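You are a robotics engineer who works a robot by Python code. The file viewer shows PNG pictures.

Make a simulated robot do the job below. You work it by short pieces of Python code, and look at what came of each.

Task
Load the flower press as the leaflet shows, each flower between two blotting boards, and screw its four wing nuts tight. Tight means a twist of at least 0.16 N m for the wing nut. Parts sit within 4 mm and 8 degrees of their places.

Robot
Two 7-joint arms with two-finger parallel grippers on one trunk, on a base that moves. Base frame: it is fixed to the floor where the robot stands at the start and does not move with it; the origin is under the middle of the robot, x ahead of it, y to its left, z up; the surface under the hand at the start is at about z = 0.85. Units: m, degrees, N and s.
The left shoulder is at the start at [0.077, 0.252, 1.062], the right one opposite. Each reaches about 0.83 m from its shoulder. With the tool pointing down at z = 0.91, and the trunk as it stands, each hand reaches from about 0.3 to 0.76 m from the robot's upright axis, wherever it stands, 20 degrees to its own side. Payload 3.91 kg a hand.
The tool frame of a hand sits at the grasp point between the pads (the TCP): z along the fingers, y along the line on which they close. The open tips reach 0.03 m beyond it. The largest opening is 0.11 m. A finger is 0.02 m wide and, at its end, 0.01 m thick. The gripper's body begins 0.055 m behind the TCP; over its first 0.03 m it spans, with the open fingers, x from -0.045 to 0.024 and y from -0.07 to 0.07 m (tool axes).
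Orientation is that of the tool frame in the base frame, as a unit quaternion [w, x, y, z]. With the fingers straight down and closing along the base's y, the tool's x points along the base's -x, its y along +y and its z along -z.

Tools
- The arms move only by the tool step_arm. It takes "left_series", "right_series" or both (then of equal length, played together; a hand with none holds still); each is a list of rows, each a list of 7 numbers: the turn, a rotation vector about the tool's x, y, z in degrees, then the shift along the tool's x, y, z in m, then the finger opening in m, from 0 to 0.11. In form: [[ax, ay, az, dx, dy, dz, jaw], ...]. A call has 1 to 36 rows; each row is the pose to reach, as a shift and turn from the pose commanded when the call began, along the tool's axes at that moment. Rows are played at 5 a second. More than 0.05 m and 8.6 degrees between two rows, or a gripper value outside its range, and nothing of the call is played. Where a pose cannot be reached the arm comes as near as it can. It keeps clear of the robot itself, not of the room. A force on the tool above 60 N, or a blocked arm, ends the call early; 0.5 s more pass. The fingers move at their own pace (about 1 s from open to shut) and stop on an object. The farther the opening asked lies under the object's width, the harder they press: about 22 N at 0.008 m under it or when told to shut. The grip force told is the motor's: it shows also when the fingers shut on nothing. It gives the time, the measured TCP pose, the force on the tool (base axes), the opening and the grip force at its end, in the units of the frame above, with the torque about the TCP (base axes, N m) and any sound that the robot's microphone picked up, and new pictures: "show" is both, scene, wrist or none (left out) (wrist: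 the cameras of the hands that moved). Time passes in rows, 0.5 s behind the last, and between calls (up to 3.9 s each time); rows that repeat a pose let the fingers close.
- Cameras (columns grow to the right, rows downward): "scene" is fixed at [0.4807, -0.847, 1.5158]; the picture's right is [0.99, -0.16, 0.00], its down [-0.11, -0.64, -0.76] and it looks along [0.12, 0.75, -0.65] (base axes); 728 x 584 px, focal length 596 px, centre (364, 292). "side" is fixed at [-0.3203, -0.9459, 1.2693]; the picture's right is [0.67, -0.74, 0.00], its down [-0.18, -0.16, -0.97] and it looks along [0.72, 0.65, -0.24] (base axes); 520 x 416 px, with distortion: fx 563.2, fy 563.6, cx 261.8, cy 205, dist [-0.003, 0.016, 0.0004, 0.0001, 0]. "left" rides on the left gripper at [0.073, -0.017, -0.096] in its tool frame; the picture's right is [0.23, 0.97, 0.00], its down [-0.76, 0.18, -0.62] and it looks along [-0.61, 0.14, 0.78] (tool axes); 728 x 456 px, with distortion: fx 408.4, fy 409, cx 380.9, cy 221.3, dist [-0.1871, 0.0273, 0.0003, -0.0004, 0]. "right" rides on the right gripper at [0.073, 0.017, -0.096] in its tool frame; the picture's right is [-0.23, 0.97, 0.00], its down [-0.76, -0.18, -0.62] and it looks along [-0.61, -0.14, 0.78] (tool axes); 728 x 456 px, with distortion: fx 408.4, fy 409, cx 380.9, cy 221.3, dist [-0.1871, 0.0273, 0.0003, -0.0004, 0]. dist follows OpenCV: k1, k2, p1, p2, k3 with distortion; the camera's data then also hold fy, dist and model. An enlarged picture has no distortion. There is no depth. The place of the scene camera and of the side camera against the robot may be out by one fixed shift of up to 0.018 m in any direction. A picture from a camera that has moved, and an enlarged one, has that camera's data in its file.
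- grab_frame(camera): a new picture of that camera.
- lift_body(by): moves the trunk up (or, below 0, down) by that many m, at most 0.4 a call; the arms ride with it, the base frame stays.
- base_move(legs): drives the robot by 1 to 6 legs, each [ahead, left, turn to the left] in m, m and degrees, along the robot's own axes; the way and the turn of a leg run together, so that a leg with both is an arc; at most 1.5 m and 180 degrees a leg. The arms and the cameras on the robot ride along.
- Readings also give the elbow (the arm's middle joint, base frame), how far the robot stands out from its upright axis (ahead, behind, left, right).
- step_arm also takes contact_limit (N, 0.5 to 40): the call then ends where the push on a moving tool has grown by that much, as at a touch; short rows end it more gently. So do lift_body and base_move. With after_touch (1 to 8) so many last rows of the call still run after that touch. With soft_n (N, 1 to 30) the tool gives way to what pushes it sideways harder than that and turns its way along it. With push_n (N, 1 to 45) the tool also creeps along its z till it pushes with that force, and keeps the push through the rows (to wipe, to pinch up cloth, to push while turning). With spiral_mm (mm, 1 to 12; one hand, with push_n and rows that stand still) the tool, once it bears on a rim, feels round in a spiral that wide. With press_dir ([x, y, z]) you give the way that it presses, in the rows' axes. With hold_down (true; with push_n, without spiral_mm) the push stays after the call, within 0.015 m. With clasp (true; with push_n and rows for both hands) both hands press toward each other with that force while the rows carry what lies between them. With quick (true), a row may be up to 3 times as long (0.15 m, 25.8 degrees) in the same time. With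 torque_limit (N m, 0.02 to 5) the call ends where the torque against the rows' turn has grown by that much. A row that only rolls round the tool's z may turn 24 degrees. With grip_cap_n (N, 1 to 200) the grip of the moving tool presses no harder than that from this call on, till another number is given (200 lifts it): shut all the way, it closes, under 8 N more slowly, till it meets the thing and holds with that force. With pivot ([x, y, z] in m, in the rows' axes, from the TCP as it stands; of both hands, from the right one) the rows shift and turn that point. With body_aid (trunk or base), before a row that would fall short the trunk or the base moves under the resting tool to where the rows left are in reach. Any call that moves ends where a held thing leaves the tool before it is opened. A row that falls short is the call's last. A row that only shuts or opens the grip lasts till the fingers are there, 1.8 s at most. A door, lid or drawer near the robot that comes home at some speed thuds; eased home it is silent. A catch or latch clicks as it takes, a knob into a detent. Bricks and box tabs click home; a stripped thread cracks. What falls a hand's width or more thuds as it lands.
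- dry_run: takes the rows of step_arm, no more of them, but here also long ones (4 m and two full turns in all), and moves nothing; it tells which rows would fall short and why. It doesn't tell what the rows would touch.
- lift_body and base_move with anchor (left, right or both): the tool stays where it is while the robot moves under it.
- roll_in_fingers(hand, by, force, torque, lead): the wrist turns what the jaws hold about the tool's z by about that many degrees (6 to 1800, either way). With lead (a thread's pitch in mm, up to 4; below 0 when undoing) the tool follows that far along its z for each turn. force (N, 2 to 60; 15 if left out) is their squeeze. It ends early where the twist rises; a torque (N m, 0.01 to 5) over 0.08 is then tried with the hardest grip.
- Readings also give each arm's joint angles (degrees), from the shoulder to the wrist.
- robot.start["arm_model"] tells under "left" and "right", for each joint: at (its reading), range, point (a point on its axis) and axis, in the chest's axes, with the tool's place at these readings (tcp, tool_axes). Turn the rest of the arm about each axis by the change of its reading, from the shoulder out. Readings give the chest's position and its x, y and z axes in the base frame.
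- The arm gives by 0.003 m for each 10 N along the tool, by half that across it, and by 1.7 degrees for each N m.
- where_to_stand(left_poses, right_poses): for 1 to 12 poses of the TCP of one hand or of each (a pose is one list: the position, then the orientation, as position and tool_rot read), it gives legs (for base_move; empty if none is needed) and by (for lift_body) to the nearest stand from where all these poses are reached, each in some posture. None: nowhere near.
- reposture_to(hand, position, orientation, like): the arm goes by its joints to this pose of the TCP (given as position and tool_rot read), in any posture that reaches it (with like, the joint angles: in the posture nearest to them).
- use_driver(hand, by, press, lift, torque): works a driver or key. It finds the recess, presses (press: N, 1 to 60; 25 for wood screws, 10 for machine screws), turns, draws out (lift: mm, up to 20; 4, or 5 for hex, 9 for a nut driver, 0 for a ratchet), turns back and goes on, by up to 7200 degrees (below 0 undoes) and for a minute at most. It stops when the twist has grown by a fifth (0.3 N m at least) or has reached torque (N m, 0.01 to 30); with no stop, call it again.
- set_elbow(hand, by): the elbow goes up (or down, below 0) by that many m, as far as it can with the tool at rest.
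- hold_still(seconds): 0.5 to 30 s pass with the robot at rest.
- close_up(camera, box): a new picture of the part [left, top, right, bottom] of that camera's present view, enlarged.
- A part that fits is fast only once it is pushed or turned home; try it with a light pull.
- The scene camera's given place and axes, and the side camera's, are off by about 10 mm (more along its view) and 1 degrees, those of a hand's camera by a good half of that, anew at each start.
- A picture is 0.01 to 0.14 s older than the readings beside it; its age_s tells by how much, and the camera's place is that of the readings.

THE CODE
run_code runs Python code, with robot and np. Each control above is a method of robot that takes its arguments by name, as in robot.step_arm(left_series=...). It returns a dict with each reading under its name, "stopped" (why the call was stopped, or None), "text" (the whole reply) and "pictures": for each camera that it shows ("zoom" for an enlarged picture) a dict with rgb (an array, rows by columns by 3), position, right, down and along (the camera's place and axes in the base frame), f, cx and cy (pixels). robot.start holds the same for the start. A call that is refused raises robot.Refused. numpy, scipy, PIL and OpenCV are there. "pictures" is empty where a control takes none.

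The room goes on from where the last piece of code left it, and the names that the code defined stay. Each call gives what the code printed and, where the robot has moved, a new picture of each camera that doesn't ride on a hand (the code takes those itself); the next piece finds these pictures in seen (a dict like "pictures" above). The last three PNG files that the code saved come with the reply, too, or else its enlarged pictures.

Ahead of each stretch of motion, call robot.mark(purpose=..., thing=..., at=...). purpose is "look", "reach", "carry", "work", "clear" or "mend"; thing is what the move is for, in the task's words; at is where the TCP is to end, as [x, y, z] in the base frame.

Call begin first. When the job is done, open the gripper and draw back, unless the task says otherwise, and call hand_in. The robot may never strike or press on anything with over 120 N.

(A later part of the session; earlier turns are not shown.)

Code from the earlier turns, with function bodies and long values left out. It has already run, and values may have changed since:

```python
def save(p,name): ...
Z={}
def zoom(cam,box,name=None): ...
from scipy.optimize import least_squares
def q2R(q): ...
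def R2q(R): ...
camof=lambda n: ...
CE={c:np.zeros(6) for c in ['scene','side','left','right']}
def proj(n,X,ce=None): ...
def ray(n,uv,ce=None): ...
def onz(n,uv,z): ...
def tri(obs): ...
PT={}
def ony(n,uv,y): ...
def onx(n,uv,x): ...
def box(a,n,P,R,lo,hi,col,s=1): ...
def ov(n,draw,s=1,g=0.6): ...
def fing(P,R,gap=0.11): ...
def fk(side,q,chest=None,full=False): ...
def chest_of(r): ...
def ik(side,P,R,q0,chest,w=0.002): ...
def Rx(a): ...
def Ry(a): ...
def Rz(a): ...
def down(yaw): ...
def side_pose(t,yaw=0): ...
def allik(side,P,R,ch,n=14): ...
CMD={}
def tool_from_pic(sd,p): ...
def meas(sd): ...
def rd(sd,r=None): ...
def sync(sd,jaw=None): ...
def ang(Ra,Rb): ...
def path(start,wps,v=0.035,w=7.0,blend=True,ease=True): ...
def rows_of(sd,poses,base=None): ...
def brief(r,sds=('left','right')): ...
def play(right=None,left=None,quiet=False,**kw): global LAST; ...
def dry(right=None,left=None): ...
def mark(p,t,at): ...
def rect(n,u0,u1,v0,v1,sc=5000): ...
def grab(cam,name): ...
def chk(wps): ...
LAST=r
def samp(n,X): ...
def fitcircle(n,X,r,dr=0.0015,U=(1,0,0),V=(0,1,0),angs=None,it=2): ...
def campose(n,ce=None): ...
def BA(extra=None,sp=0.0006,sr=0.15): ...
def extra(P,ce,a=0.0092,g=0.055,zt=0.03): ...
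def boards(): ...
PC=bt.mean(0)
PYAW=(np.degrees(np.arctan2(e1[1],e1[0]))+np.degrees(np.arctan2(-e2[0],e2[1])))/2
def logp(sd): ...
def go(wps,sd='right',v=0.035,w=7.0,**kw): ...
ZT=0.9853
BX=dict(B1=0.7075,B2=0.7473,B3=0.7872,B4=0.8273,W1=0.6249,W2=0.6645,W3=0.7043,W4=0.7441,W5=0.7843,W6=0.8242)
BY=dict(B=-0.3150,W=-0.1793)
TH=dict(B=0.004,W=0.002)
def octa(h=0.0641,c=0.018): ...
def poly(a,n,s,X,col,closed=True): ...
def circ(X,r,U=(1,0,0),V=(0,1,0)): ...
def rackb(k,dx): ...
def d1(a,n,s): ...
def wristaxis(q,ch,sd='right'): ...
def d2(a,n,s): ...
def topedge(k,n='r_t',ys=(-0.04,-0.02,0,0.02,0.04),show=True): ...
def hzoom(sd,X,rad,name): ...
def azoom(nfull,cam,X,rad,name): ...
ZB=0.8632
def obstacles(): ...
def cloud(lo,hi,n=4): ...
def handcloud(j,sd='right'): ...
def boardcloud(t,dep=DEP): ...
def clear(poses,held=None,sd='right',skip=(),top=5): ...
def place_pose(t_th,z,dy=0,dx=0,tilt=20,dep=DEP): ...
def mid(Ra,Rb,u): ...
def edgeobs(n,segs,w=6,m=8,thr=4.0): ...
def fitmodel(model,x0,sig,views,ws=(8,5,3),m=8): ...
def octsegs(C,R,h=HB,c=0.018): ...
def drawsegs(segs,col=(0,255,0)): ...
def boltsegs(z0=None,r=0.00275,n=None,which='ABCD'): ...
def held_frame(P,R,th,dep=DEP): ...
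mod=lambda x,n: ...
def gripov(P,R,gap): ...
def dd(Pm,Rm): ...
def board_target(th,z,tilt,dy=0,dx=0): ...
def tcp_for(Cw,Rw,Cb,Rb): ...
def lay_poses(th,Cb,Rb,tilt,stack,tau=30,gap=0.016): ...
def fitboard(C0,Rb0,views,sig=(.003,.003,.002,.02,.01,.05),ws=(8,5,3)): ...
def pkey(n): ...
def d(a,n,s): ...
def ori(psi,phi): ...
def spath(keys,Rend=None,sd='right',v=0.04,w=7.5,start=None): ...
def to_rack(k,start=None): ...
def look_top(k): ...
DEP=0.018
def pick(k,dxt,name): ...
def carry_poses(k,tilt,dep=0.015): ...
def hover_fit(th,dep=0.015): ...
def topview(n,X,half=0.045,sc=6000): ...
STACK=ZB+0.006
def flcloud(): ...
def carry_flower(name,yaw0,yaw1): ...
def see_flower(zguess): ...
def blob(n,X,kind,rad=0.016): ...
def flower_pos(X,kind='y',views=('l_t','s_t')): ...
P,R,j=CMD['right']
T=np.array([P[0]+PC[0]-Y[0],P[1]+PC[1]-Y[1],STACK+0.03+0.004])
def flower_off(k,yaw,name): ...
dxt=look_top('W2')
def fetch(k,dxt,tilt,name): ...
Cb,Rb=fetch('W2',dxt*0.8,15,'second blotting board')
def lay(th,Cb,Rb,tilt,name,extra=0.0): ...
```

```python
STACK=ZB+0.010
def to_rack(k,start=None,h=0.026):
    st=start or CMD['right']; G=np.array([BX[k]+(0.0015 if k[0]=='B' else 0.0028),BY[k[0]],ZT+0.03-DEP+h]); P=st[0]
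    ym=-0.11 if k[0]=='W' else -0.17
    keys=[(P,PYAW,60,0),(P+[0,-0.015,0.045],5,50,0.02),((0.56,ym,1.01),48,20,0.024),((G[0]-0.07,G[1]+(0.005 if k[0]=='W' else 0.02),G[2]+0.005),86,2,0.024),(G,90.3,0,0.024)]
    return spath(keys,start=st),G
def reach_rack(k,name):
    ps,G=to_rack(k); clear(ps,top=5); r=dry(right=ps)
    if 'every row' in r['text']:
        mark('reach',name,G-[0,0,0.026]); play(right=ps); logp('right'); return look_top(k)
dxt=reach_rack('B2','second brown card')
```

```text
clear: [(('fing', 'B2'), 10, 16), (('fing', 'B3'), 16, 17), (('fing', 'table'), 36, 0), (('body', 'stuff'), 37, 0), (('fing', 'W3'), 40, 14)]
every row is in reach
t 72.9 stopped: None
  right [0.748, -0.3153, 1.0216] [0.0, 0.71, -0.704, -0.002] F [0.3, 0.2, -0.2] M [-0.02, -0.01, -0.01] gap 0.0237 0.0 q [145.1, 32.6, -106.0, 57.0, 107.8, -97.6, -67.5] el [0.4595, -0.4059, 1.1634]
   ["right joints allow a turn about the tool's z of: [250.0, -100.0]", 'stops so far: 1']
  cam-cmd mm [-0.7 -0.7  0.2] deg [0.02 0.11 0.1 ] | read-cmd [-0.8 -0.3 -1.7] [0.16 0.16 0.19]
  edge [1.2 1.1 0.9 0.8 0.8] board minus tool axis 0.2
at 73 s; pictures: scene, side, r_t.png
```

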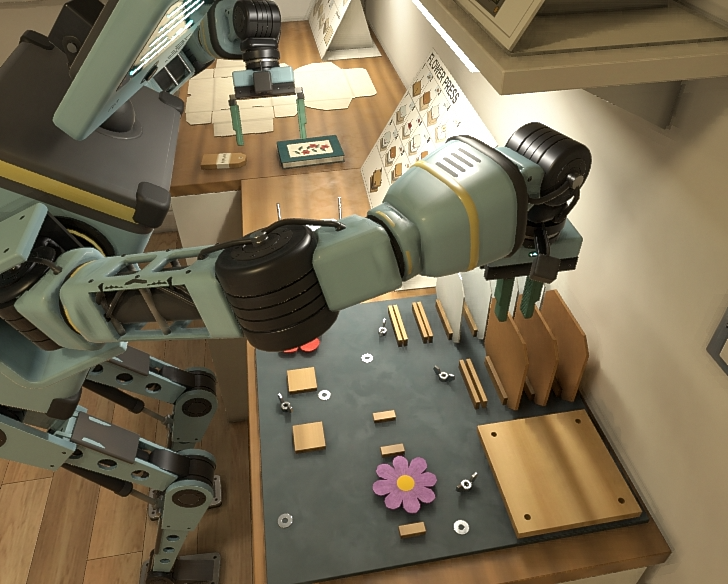

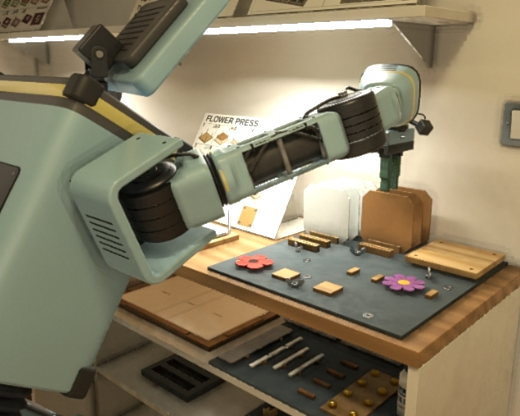

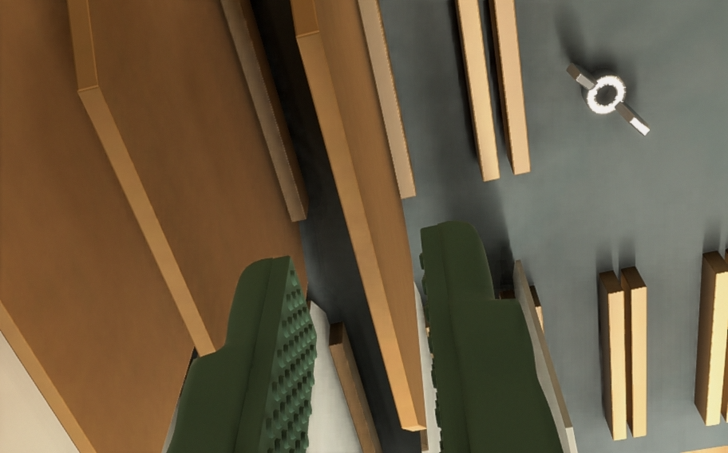

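```python
Cb,Rb=fetch('B2',dxt,14,'second brown card')
```

```text
t 74.4 stopped: None
  right [0.7492, -0.315, 0.9971] [-0.002, 0.71, -0.704, 0.0] F [0.6, -0.1, 0.1] M [0.02, -0.01, -0.02] gap 0.0028 22.0 q [142.9, 34.1, -105.7, 59.9, 106.5, -94.9, -66.1] el [0.4588, -0.4153, 1.152]
   ["right joints allow a turn about the tool's z of: [240.0, -100.0]", 'stops so far: 1']
  clear: [(('held', 'railsB'), 9, 0), (('held', 'boltC'), 11, 21), (('held', 'boltD'), 11, 21), (('held', 'W4'), 17, 0), (('held', 'stuff'), 17, 1), (('held', 'W3'), 18, 1)]
every row is in reach
t 79.7 stopped: None
  right [0.5153, -0.0097, 0.9676] [0.006, 0.009, 0.79, 0.614] F [-0.4, 0.3, -0.8] M [-0.01, 0.0, 0.0] gap 0.0028 22.5 q [121.0, 49.7, -98.0, 127.2, 137.5, -13.0, 34.6] el [0.4179, -0.4854, 1.053]
   ["right joints allow a turn about the tool's z of: [160.0, -230.0]", 'stops so far: 1']
  cam-cmd mm [0.1 0.6 0. ] deg [-0.2   0.19 -0.16] | read-cmd [-0.5  0.7  0.9] [-0.29  0.1  -0.16]
  board fit mm [-0.4 -0.5 -0.6] deg [ 0.21  0.2  -0.19] (120, 0.26, 0.94)
[0.0004 0.0013 0.0746]
at 80 s; pictures: scene, side, s_h1.png, l_h1.png, fit.png
```

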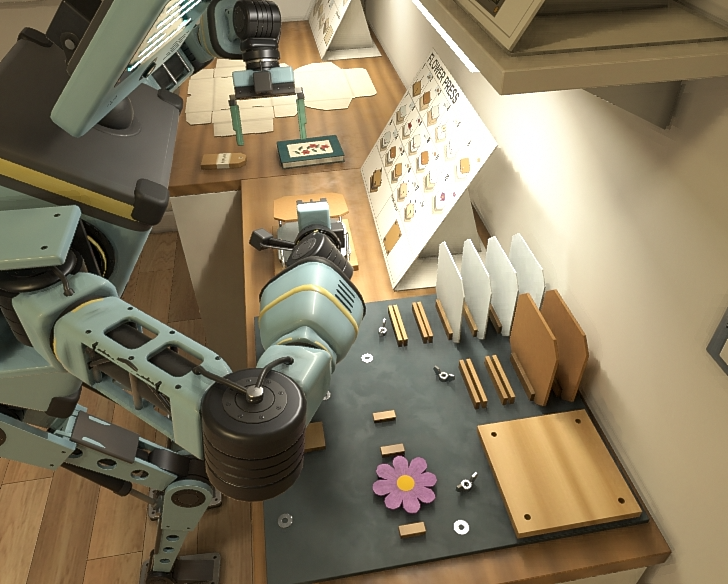

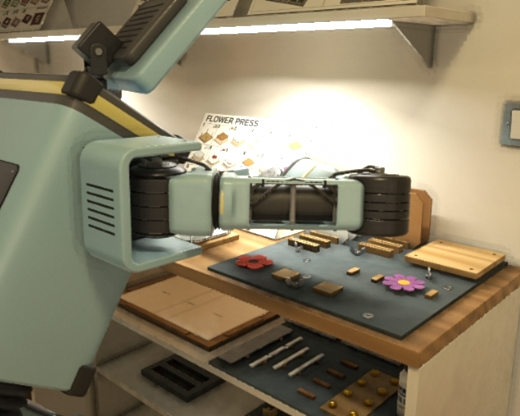

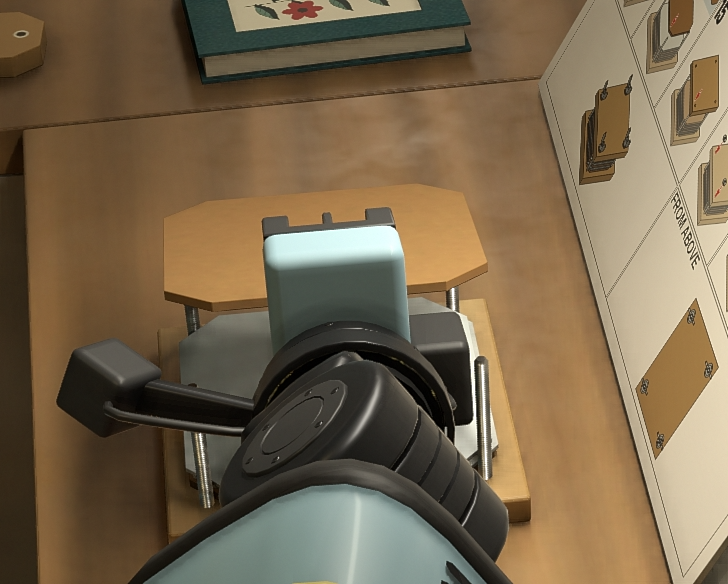

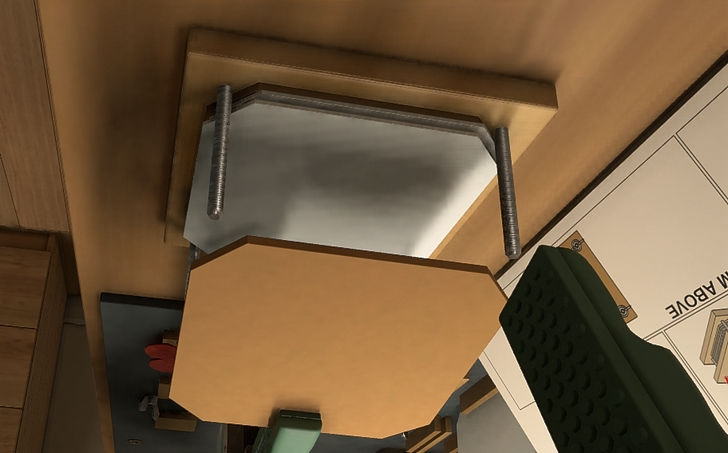

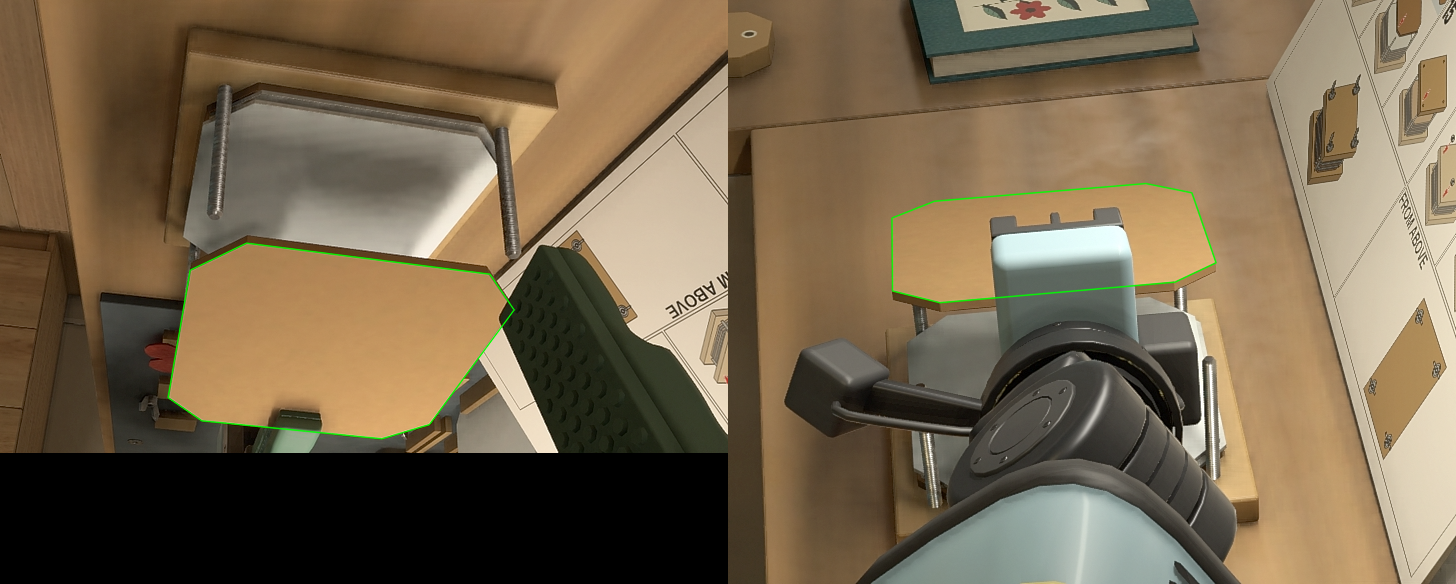

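```python
_bt=board_target
def board_target(th,z,tilt,dy=0,dx=0.0004): return _bt(th,z,tilt,dy,dx)
C1,R1=lay(0.004,Cb,Rb,14,'second brown card')
zoom('left',[340,55,560,150],'l_t');
```

```text
overlap 19.3 beta 8.9
  clear: [(('body', 'table'), 16, 8), (('body', 'stuff'), 17, 8), (('body', 'mat'), 19, 8)]
t 83.8 stopped: None
  right [0.5157, -0.0283, 0.9058] [0.001, 0.006, 0.867, 0.499] F [0.5, -0.4, -0.6] M [0.02, -0.05, 0.02] gap 0.0159 0.0 q [139.2, 44.7, -120.1, 126.5, 134.3, -12.7, 40.1] el [0.4314, -0.4666, 1.1122]
   ["right joints allow a turn about the tool's z of: [160.0, -240.0]", 'stops so far: 1']
  cam-cmd mm [ 1.7 -0.2 -0.9] deg [0.1  0.37 0.19] | read-cmd [-0.7 -0.2 -0.3] [0.06 0.39 0.18]
  board fit mm [-0.2  1.  -0.3] deg [ 0.27 -0.    0.43] (118, 0.49, 0.83)
at 84 s; pictures: scene, side, s_h1.png, fit.png, l_t.png
```

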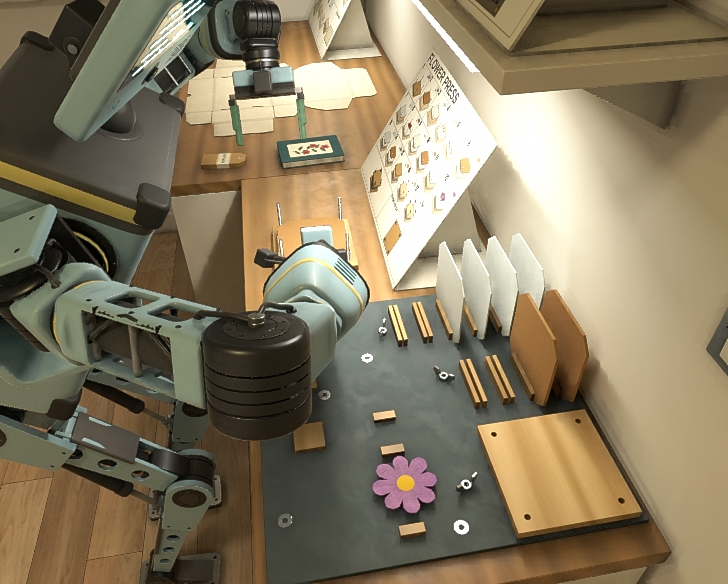

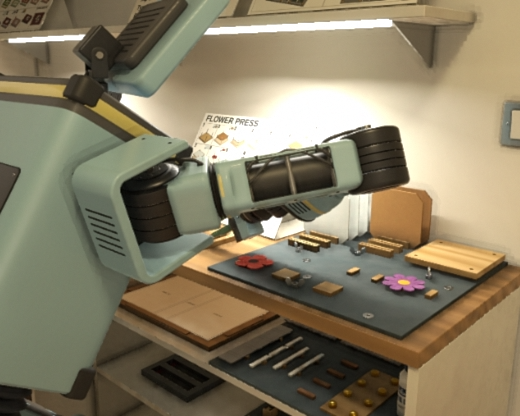

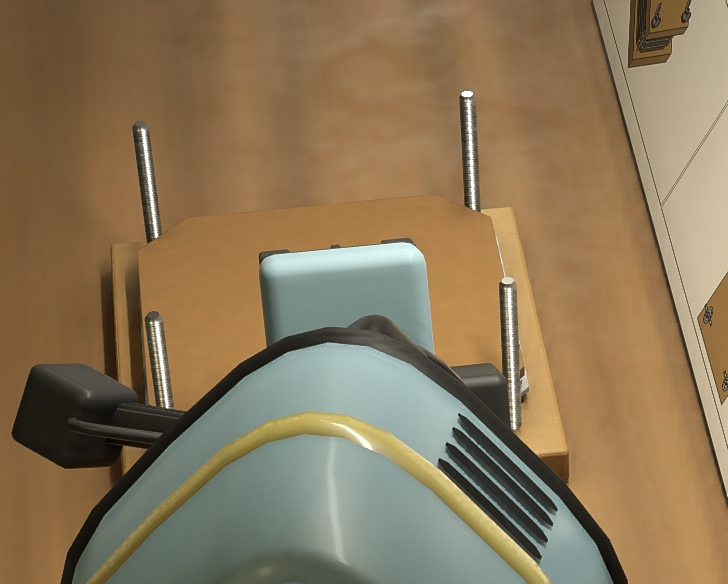

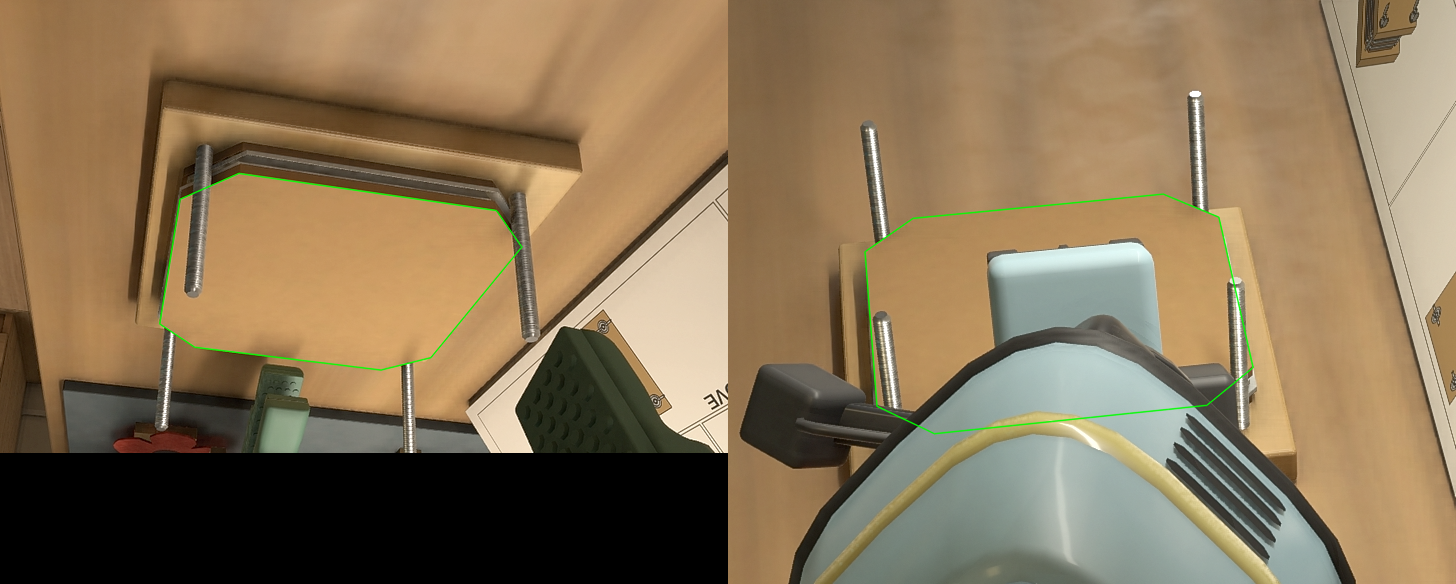

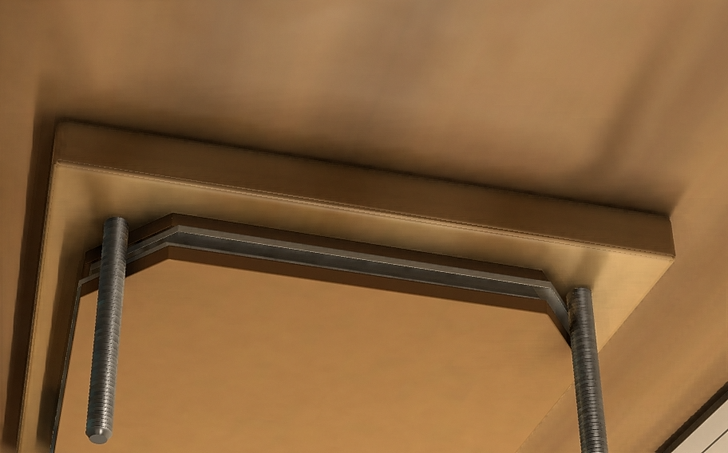

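```python
print(Z['l_h1']['position'],Z['l_h1']['along'],Z['l_h1']['_k'])
def regleft(n):
    """correct one left picture's pose on the base's edges and the bolts"""
    campose(n); k=('lx',n); Z[n]['_k']=k; k0=('l',0.4526,0.3546,1.0702); CE[k]=CE[k0].copy()
    segs=[(PT['cD'],PT['cC']),(PT['cD'],PT['cA']),(PT['cC'],PT['cB'])]+boltsegs(z0=STACK+0.008,r=0.00245,n=n)
    for w in(4,2.5):
        o=edgeobs(n,segs,w,10); sg=np.array(segs); si=np.array([q[0] for q in o]); u=np.array([q[1] for q in o])[:,None]; X=sg[si,0]*(1-u)+sg[si,1]*u
        def res(x):
            ce=dict(CE); ce[k]=x
            return np.concatenate([(x-CE[k0])/np.array([.0004]*3+[.001]*3),((proj(n,X,ce)-np.array([q[2] for q in o]))*np.array([q[3] for q in o])).sum(1)/0.7])
        s=least_squares(res,CE[k],loss='cauchy',f_scale=1.5,x_scale=1e-3); CE[k]=s.x
    return (CE[k]-CE[k0])*1e3,np.median(np.abs(s.fun[6:]))*0.7
print(regleft('l_h1'))
fitboard(np.array([PC[0],PC[1],STACK+0.0047]),Rz(PYAW),['l_h1','s_h1'],sig=(.003,.003,.002,.03,.01,.05),ws=(4,3,3))
STACK=ZB+0.014
dxt=reach_rack('W3','third blotting board')
```

```text
[0.4525 0.3546 1.0702] [ 0.0933 -0.9125 -0.3984] ('l', 0.4526, 0.3546, 1.0702)
(array([ 0.5566, -0.0792,  0.6725,  0.5841,  0.5775, -1.2419]), np.float64(0.614692700531689))
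  board fit mm [ 0.   1.1 -0.6] deg [0.45 0.02 0.71] (118, 0.52, 0.81)
  clear: [(('fing', 'W3'), 10, 15), (('fing', 'W4'), 14, 16), (('body', 'stuff'), 40, 0), (('fing', 'table'), 41, 0), (('fing', 'boltA'), 44, 0)]
every row is in reach
t 87.6 stopped: None
  right [0.7063, -0.1798, 1.0219] [0.001, 0.71, -0.704, -0.002] F [0.1, 0.2, -0.9] M [0.0, 0.0, 0.01] gap 0.0232 0.0 q [146.5, 26.1, -103.2, 72.0, 111.2, -94.8, -46.2] el [0.4689, -0.3711, 1.1754]
   ["right joints allow a turn about the tool's z of: [230.0, -120.0]", 'stops so far: 1']
  cam-cmd mm [ 0.1  0.3 -2. ] deg [-0.08  0.31  0.15] | read-cmd [-0.8 -0.5 -1.4] [0.08 0.24 0.19]
  edge [4.1 4.  3.9 3.7 3.7] board minus tool axis 1.2
at 88 s; pictures: scene, side, fit.png, r_t.png
```

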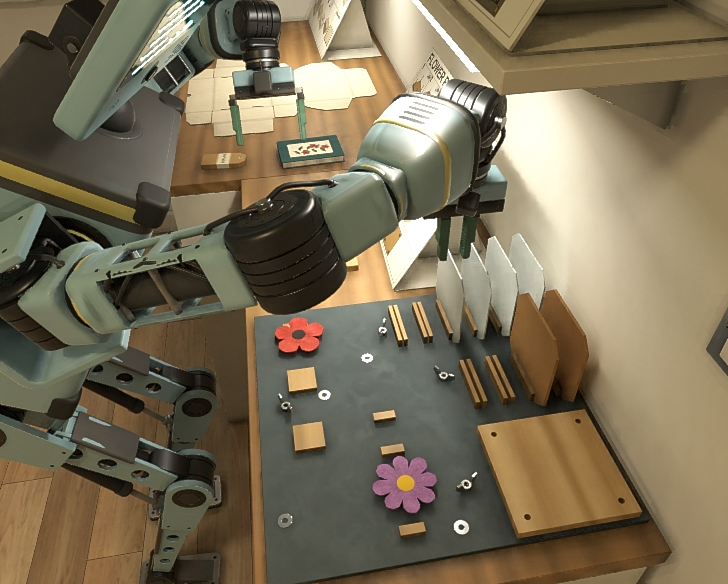

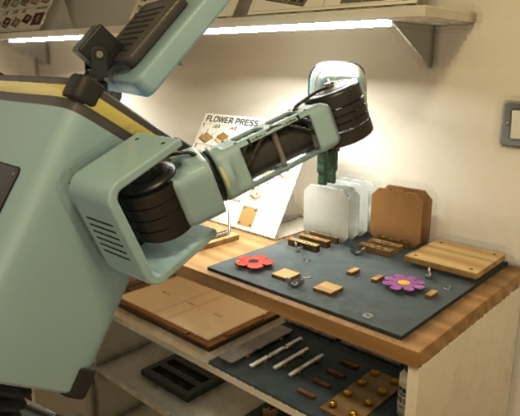

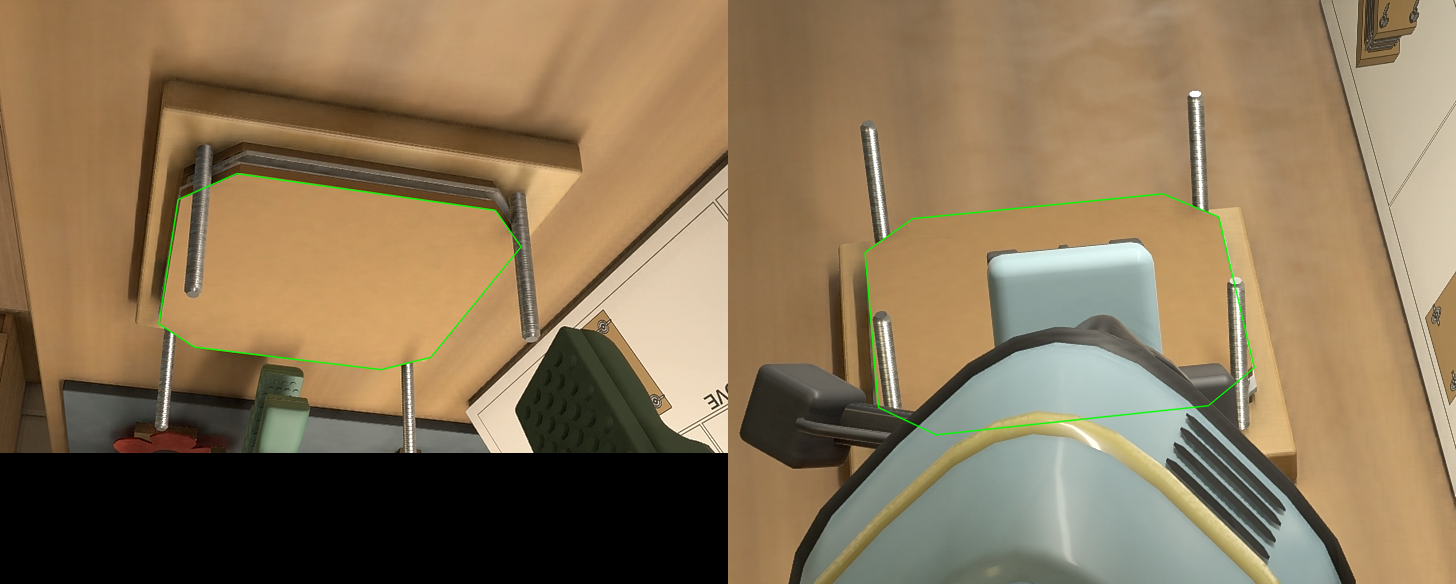

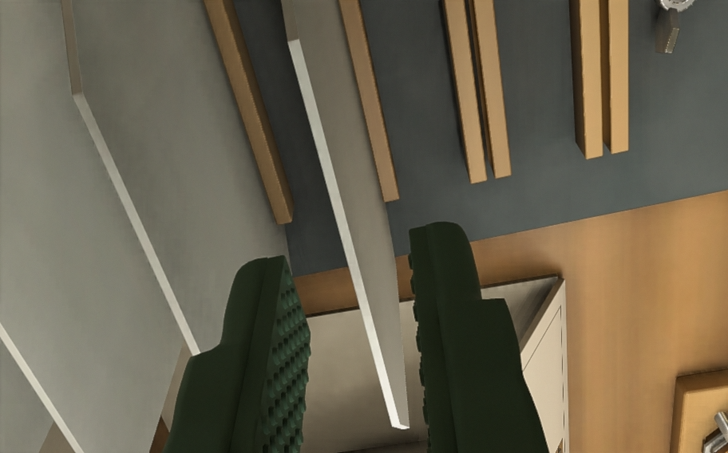

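```python
Cb,Rb=fetch('W3',dxt*0.6,13,'third blotting board')
```

```text
t 89.3 stopped: None
  right [0.7074, -0.179, 0.9978] [0.001, 0.71, -0.705, 0.0] F [0.5, -0.2, 0.3] M [0.01, -0.06, -0.03] gap 0.001 21.6 q [144.2, 27.0, -103.4, 74.0, 109.4, -92.5, -45.2] el [0.4735, -0.3768, 1.1649]
   ["right joints allow a turn about the tool's z of: [230.0, -130.0]", 'stops so far: 1']
  clear: [(('held', 'railsW'), 9, 0), (('held', 'boltC'), 10, 20), (('held', 'boltD'), 10, 20), (('held', 'stuff'), 12, 0), (('held', 'boltA'), 20, 16), (('held', 'boltB'), 24, 16)]
every row is in reach
t 94.3 stopped: None
  right [0.5147, -0.0117, 0.9629] [0.003, 0.008, 0.784, 0.621] F [-0.2, 0.3, -0.4] M [0.0, 0.03, 0.01] gap 0.001 21.7 q [118.3, 50.2, -94.4, 127.4, 134.4, -14.4, 37.0] el [0.4148, -0.4877, 1.0346]
   ["right joints allow a turn about the tool's z of: [160.0, -230.0]", 'stops so far: 1']
  cam-cmd mm [ 0.1 -0.3 -0.2] deg [-0.14  0.28  0.18] | read-cmd [-1.  -0.5 -0.5] [-0.23  0.3   0.14]
  board fit mm [-0.4  0.3 -0.2] deg [0.24 0.25 0.05] (122, 0.27, 0.87)
[0.0004 0.0009 0.0752]
at 94 s; pictures: scene, side, s_h1.png, l_h1.png, fit.png
```

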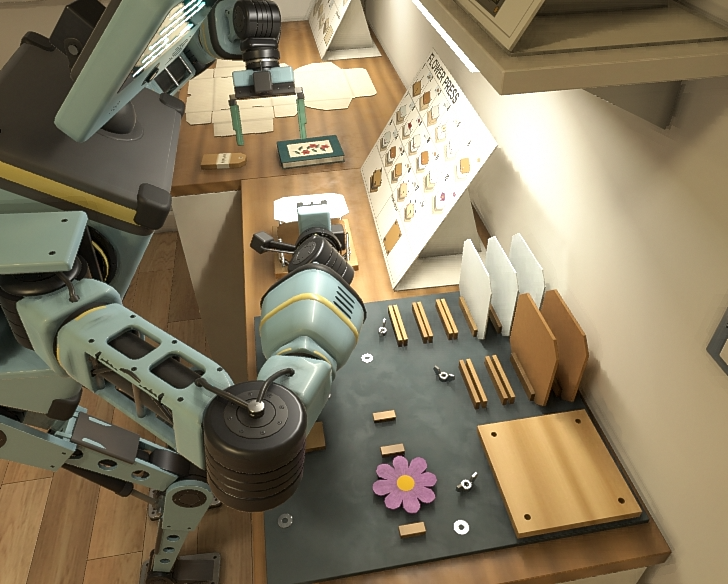

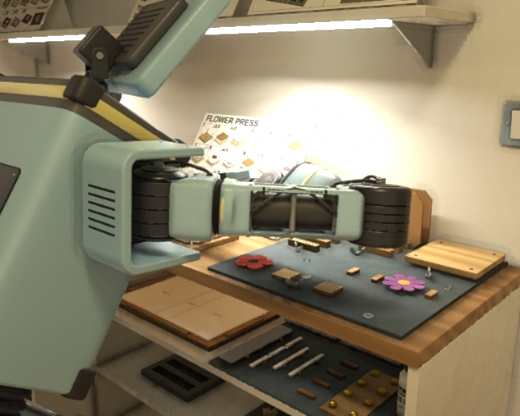

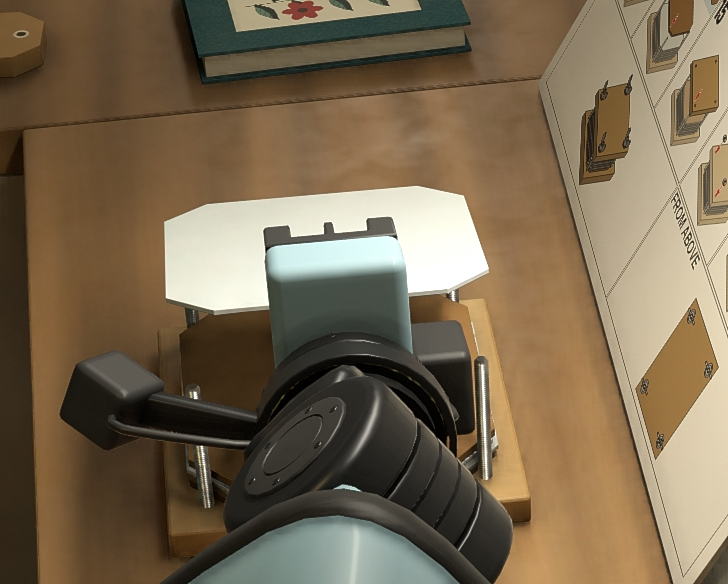

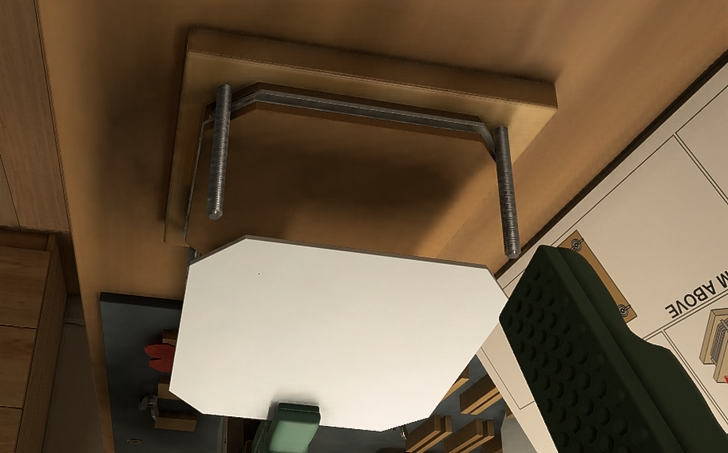

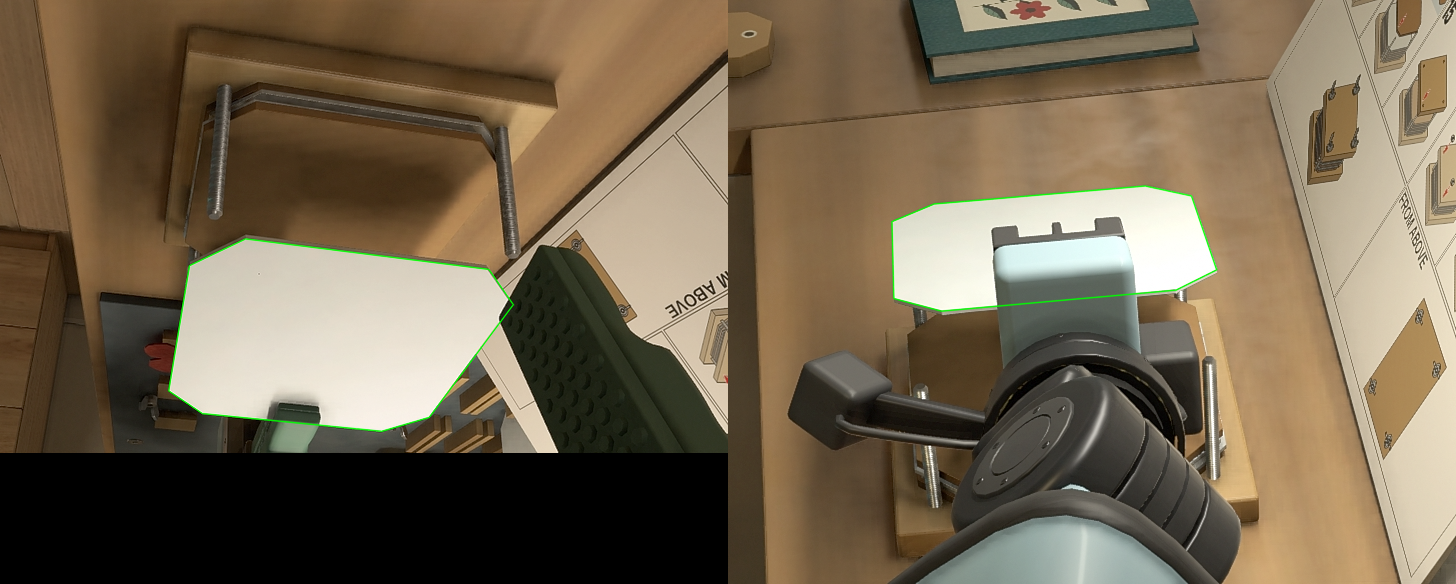

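```python
C1,R1=lay(0.002,Cb,Rb,13,'third blotting board')
```

```text
overlap 18.6 beta 8.8
  clear: [(('body', 'stuff'), 15, 6), (('body', 'table'), 16, 7), (('body', 'mat'), 17, 7)]
t 98.2 stopped: None
  right [0.5148, -0.0284, 0.9101] [0.003, 0.006, 0.867, 0.498] F [0.3, 0.1, 1.0] M [0.0, -0.01, -0.01] gap 0.0163 0.1 q [137.3, 45.4, -117.7, 126.7, 127.8, -13.7, 46.3] el [0.4288, -0.4722, 1.1092]
   ["right joints allow a turn about the tool's z of: [150.0, -240.0]", 'stops so far: 1']
  cam-cmd mm [ 0.2 -0.6 -0.3] deg [0.24 0.35 0.25] | read-cmd [-1.3 -0.6 -0. ] [-0.01  0.3   0.28]
  board fit mm [-0.  -0.9  0.2] deg [-0.24  0.1  -0.19] (113, 0.22, 0.87)
at 98 s; pictures: scene, side, l_h1.png, s_h1.png, fit.png
```

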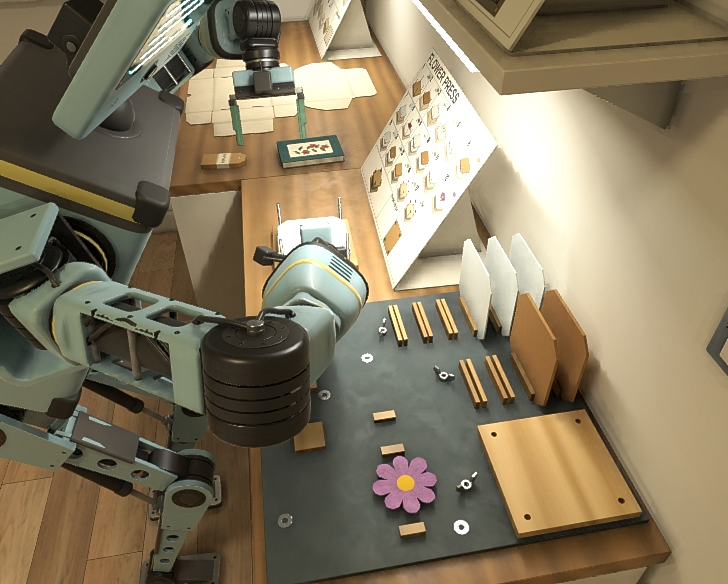

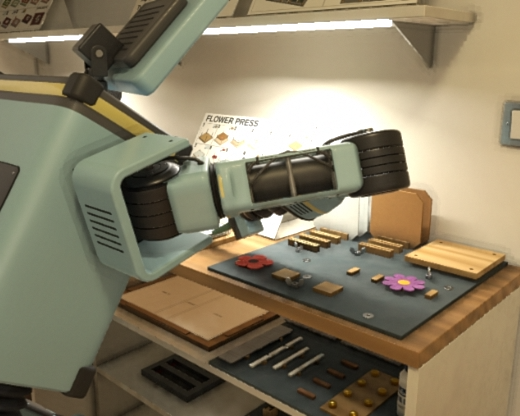

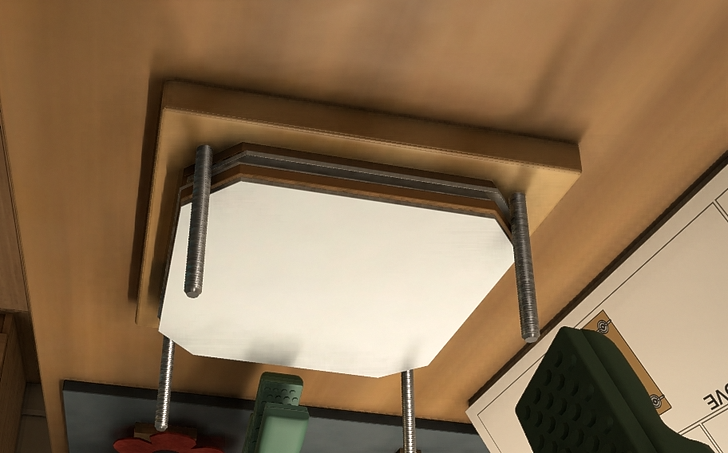

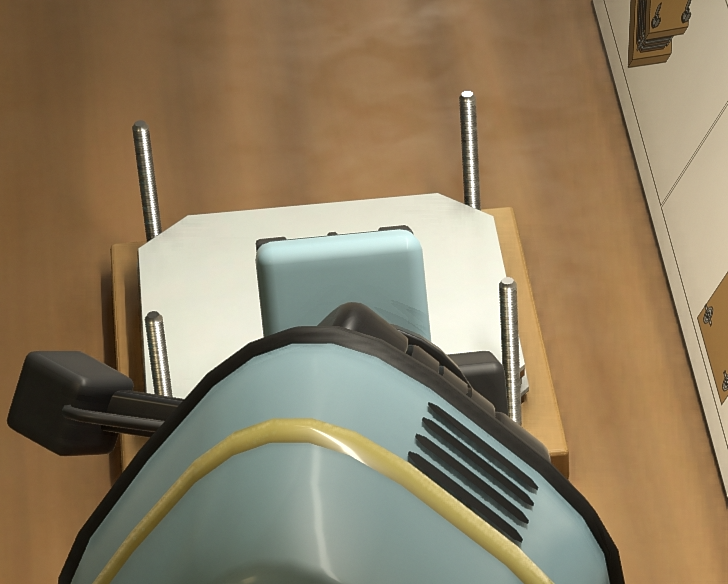

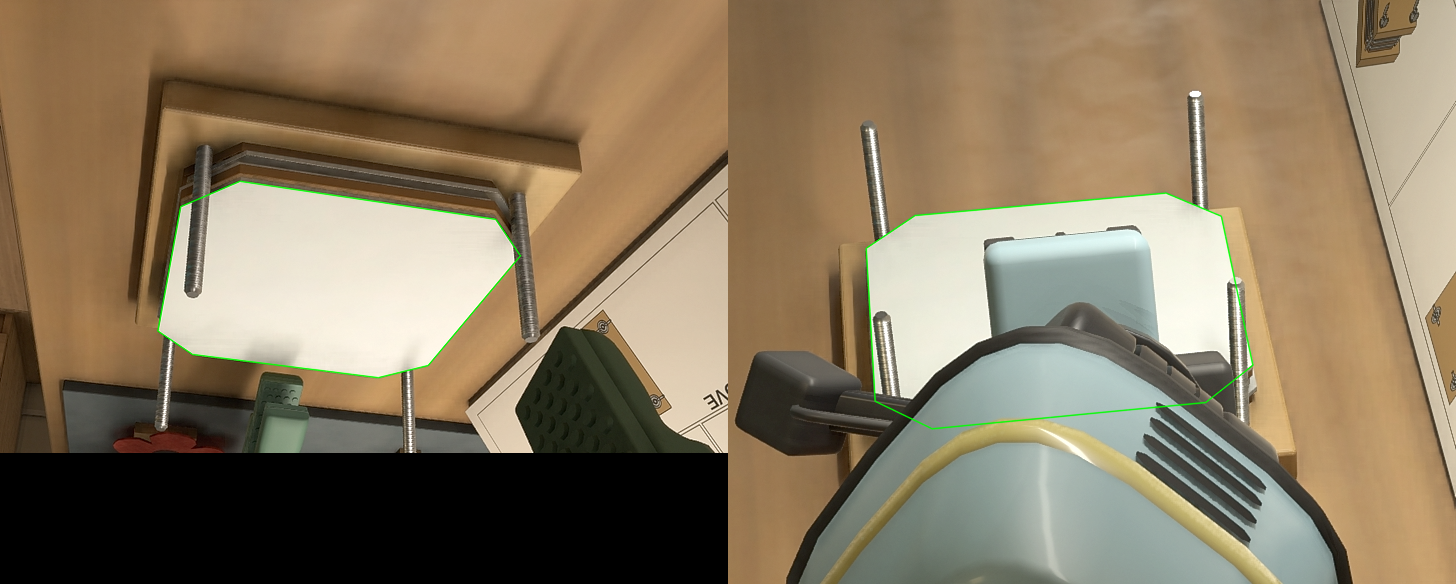

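```python
STACK=ZB+0.016
F=PT['red']; Gf=np.array([F[0]+0.001,F[1]+0.0005,0.8632+0.03]); H=Gf+[0,0,0.02]
P=CMD['right'][0]
ps=spath([(P,PYAW,60,0),(P+[-0.003,-0.03,0.022],0,48,0.03),((0.49,-0.125,0.94),0,20,0.075),(H+[0.002,0.005,0.008],0,3,0.096),(H,0,0,0.096)]); print(len(ps)); clear(ps,top=5); r=dry(right=ps)
if 'every row' in r['text']:
    mark('reach','red flower',Gf); play(right=ps); logp('right')
    hzoom('right',F,0.055,'r_t'); X,r_,e=fitcircle('r_t',F,0.0108); Pm,Rm=meas('right'); print(X,r_,'in tool',Rm.T@(X-Pm))
```

```text
9
  clear: [(('fing', 'stuff'), 9, 8), (('fing', 'mat'), 26, 8), (('fing', 'table'), 32, 8), (('body', 'stuff'), 34, 0), (('body', 'mat'), 44, 0)]
every row is in reach
t 100.6 stopped: None
  right [0.4701, -0.1738, 0.914] [0.001, 0.002, 1.0, 0.002] F [-0.9, 0.7, -0.2] M [0.0, -0.02, -0.05] gap 0.0963 0.0 q [155.8, 44.2, -116.0, 134.7, 105.7, -72.7, 83.0] el [0.4049, -0.4616, 1.1853]
   ["right joints allow a turn about the tool's z of: [90.0, -260.0]", 'stops so far: 1']
  cam-cmd mm [ 1.4 -0.9 -0.4] deg [ 0.2  -0.17 -0.13] | read-cmd [-1.2 -0.6  0.8] [ 0.23 -0.11 -0.23]
[ 0.4721 -0.1745  0.8675] 0.01083146625761412 in tool [ 0.0008 -0.0005  0.0453]
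at 101 s; pictures: scene, side, r_t.png
```

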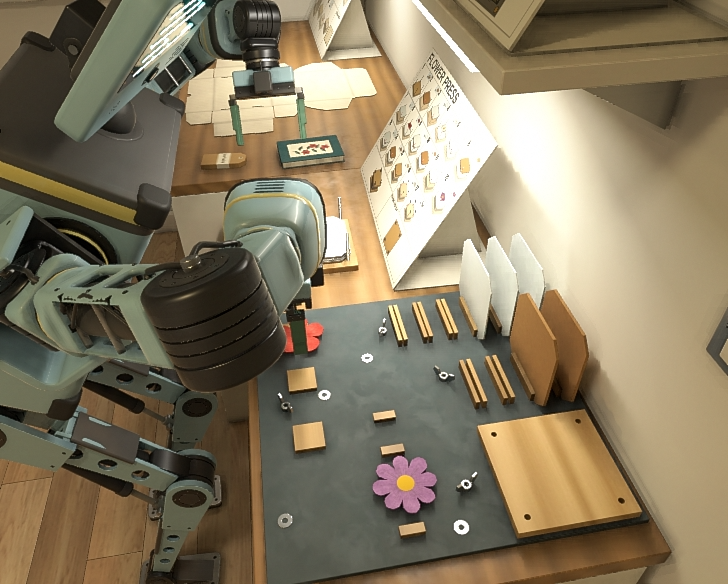

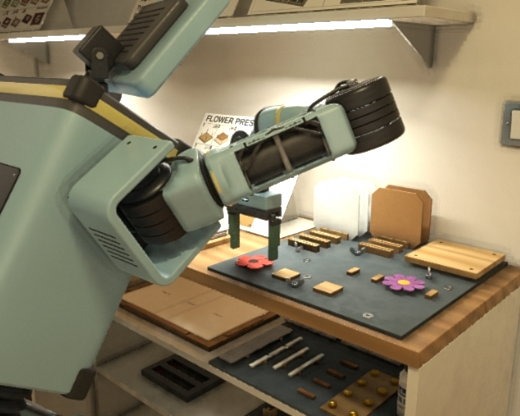

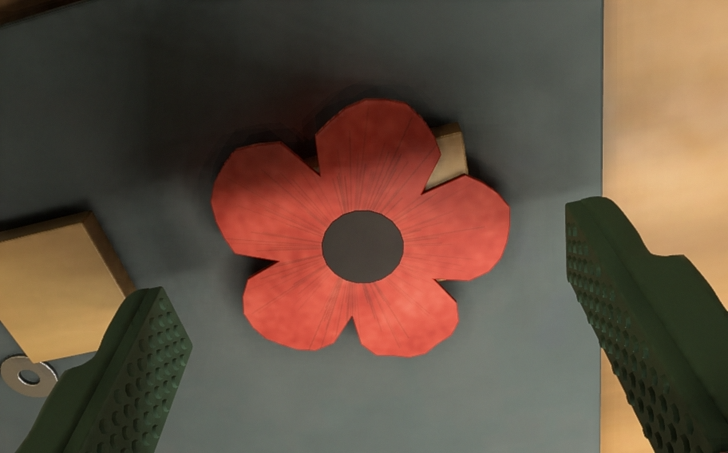

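```python
Gf=np.array([F[0]+0.0003,F[1]+0.0003,0.8632+0.03]); R=down(0)
mark('reach','red flower',Gf)
r=play(right=path(CMD['right'],[(Gf,R,0.088)],v=0.012)+[[Gf,R,0.0]]*2,grip_cap_n=5)
def carry_flower(name,yaw0,yaw1,keysmid):
    P=CMD['right'][0]; H=np.array([PC[0],PC[1],STACK+0.012+0.03])
    keys=[(P,yaw0,0,0),(P+[0,0.002,0.03],yaw0,0,0)]+keysmid+[((PC[0],PC[1]-0.006,0.966),yaw1,0,0),(H+[0,0,0.02],yaw1,0,0),(H,yaw1,0,0)]
    ps=spath(keys,v=0.03); print(len(ps)); clear(ps[2:],flcloud(),top=5); r=dry(right=ps)
    if 'every row' in r['text']:
        mark('carry',name,H); play(right=ps); logp('right')
if 0.07<r['right_finger_gap']<0.083:
    carry_flower('red flower',0,36+PYAW,[((0.485,-0.12,0.962),10,0,0),((0.51,-0.02,0.972),30,0,0)])
    see_flower(STACK+0.016)
```

```text
t 102.8 stopped: None
  right [0.4697, -0.1734, 0.8937] [0.001, 0.002, 1.0, 0.002] F [-0.2, 0.6, -0.3] M [0.04, 0.01, 0.0] gap 0.0771 5.7 q [150.8, 44.8, -114.0, 135.5, 101.4, -73.7, 85.2] el [0.4135, -0.4706, 1.1628]
   ["right joints allow a turn about the tool's z of: [90.0, -260.0]", 'stops so far: 1']
12
  clear: [(('held', 'boltA'), 23, 5), (('held', 'boltB'), 28, 5), (('held', 'boltC'), 38, 8), (('held', 'boltD'), 38, 8), (('fing', 'table'), 40, 9)]
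every row is in reach
t 105.6 stopped: None
  right [0.5158, 0.0627, 0.9197] [-0.003, -0.302, 0.953, -0.001] F [0.6, 0.6, 0.3] M [-0.01, -0.01, -0.02] gap 0.0771 5.2 q [141.3, 3.2, -99.8, 98.4, 107.9, -79.3, 56.8] el [0.4997, -0.239, 1.1572]
   ["right joints allow a turn about the tool's z of: [130.0, -230.0]", 'stops so far: 1']
  cam-cmd mm [ 0.1  0.3 -0.3] deg [-0.15  0.4   0.2 ] | read-cmd [-1.3 -0.2 -1.5] [-0.21  0.29  0.24]
at 106 s; pictures: scene, side, l_t.png, s_t.png, r_t.png
```

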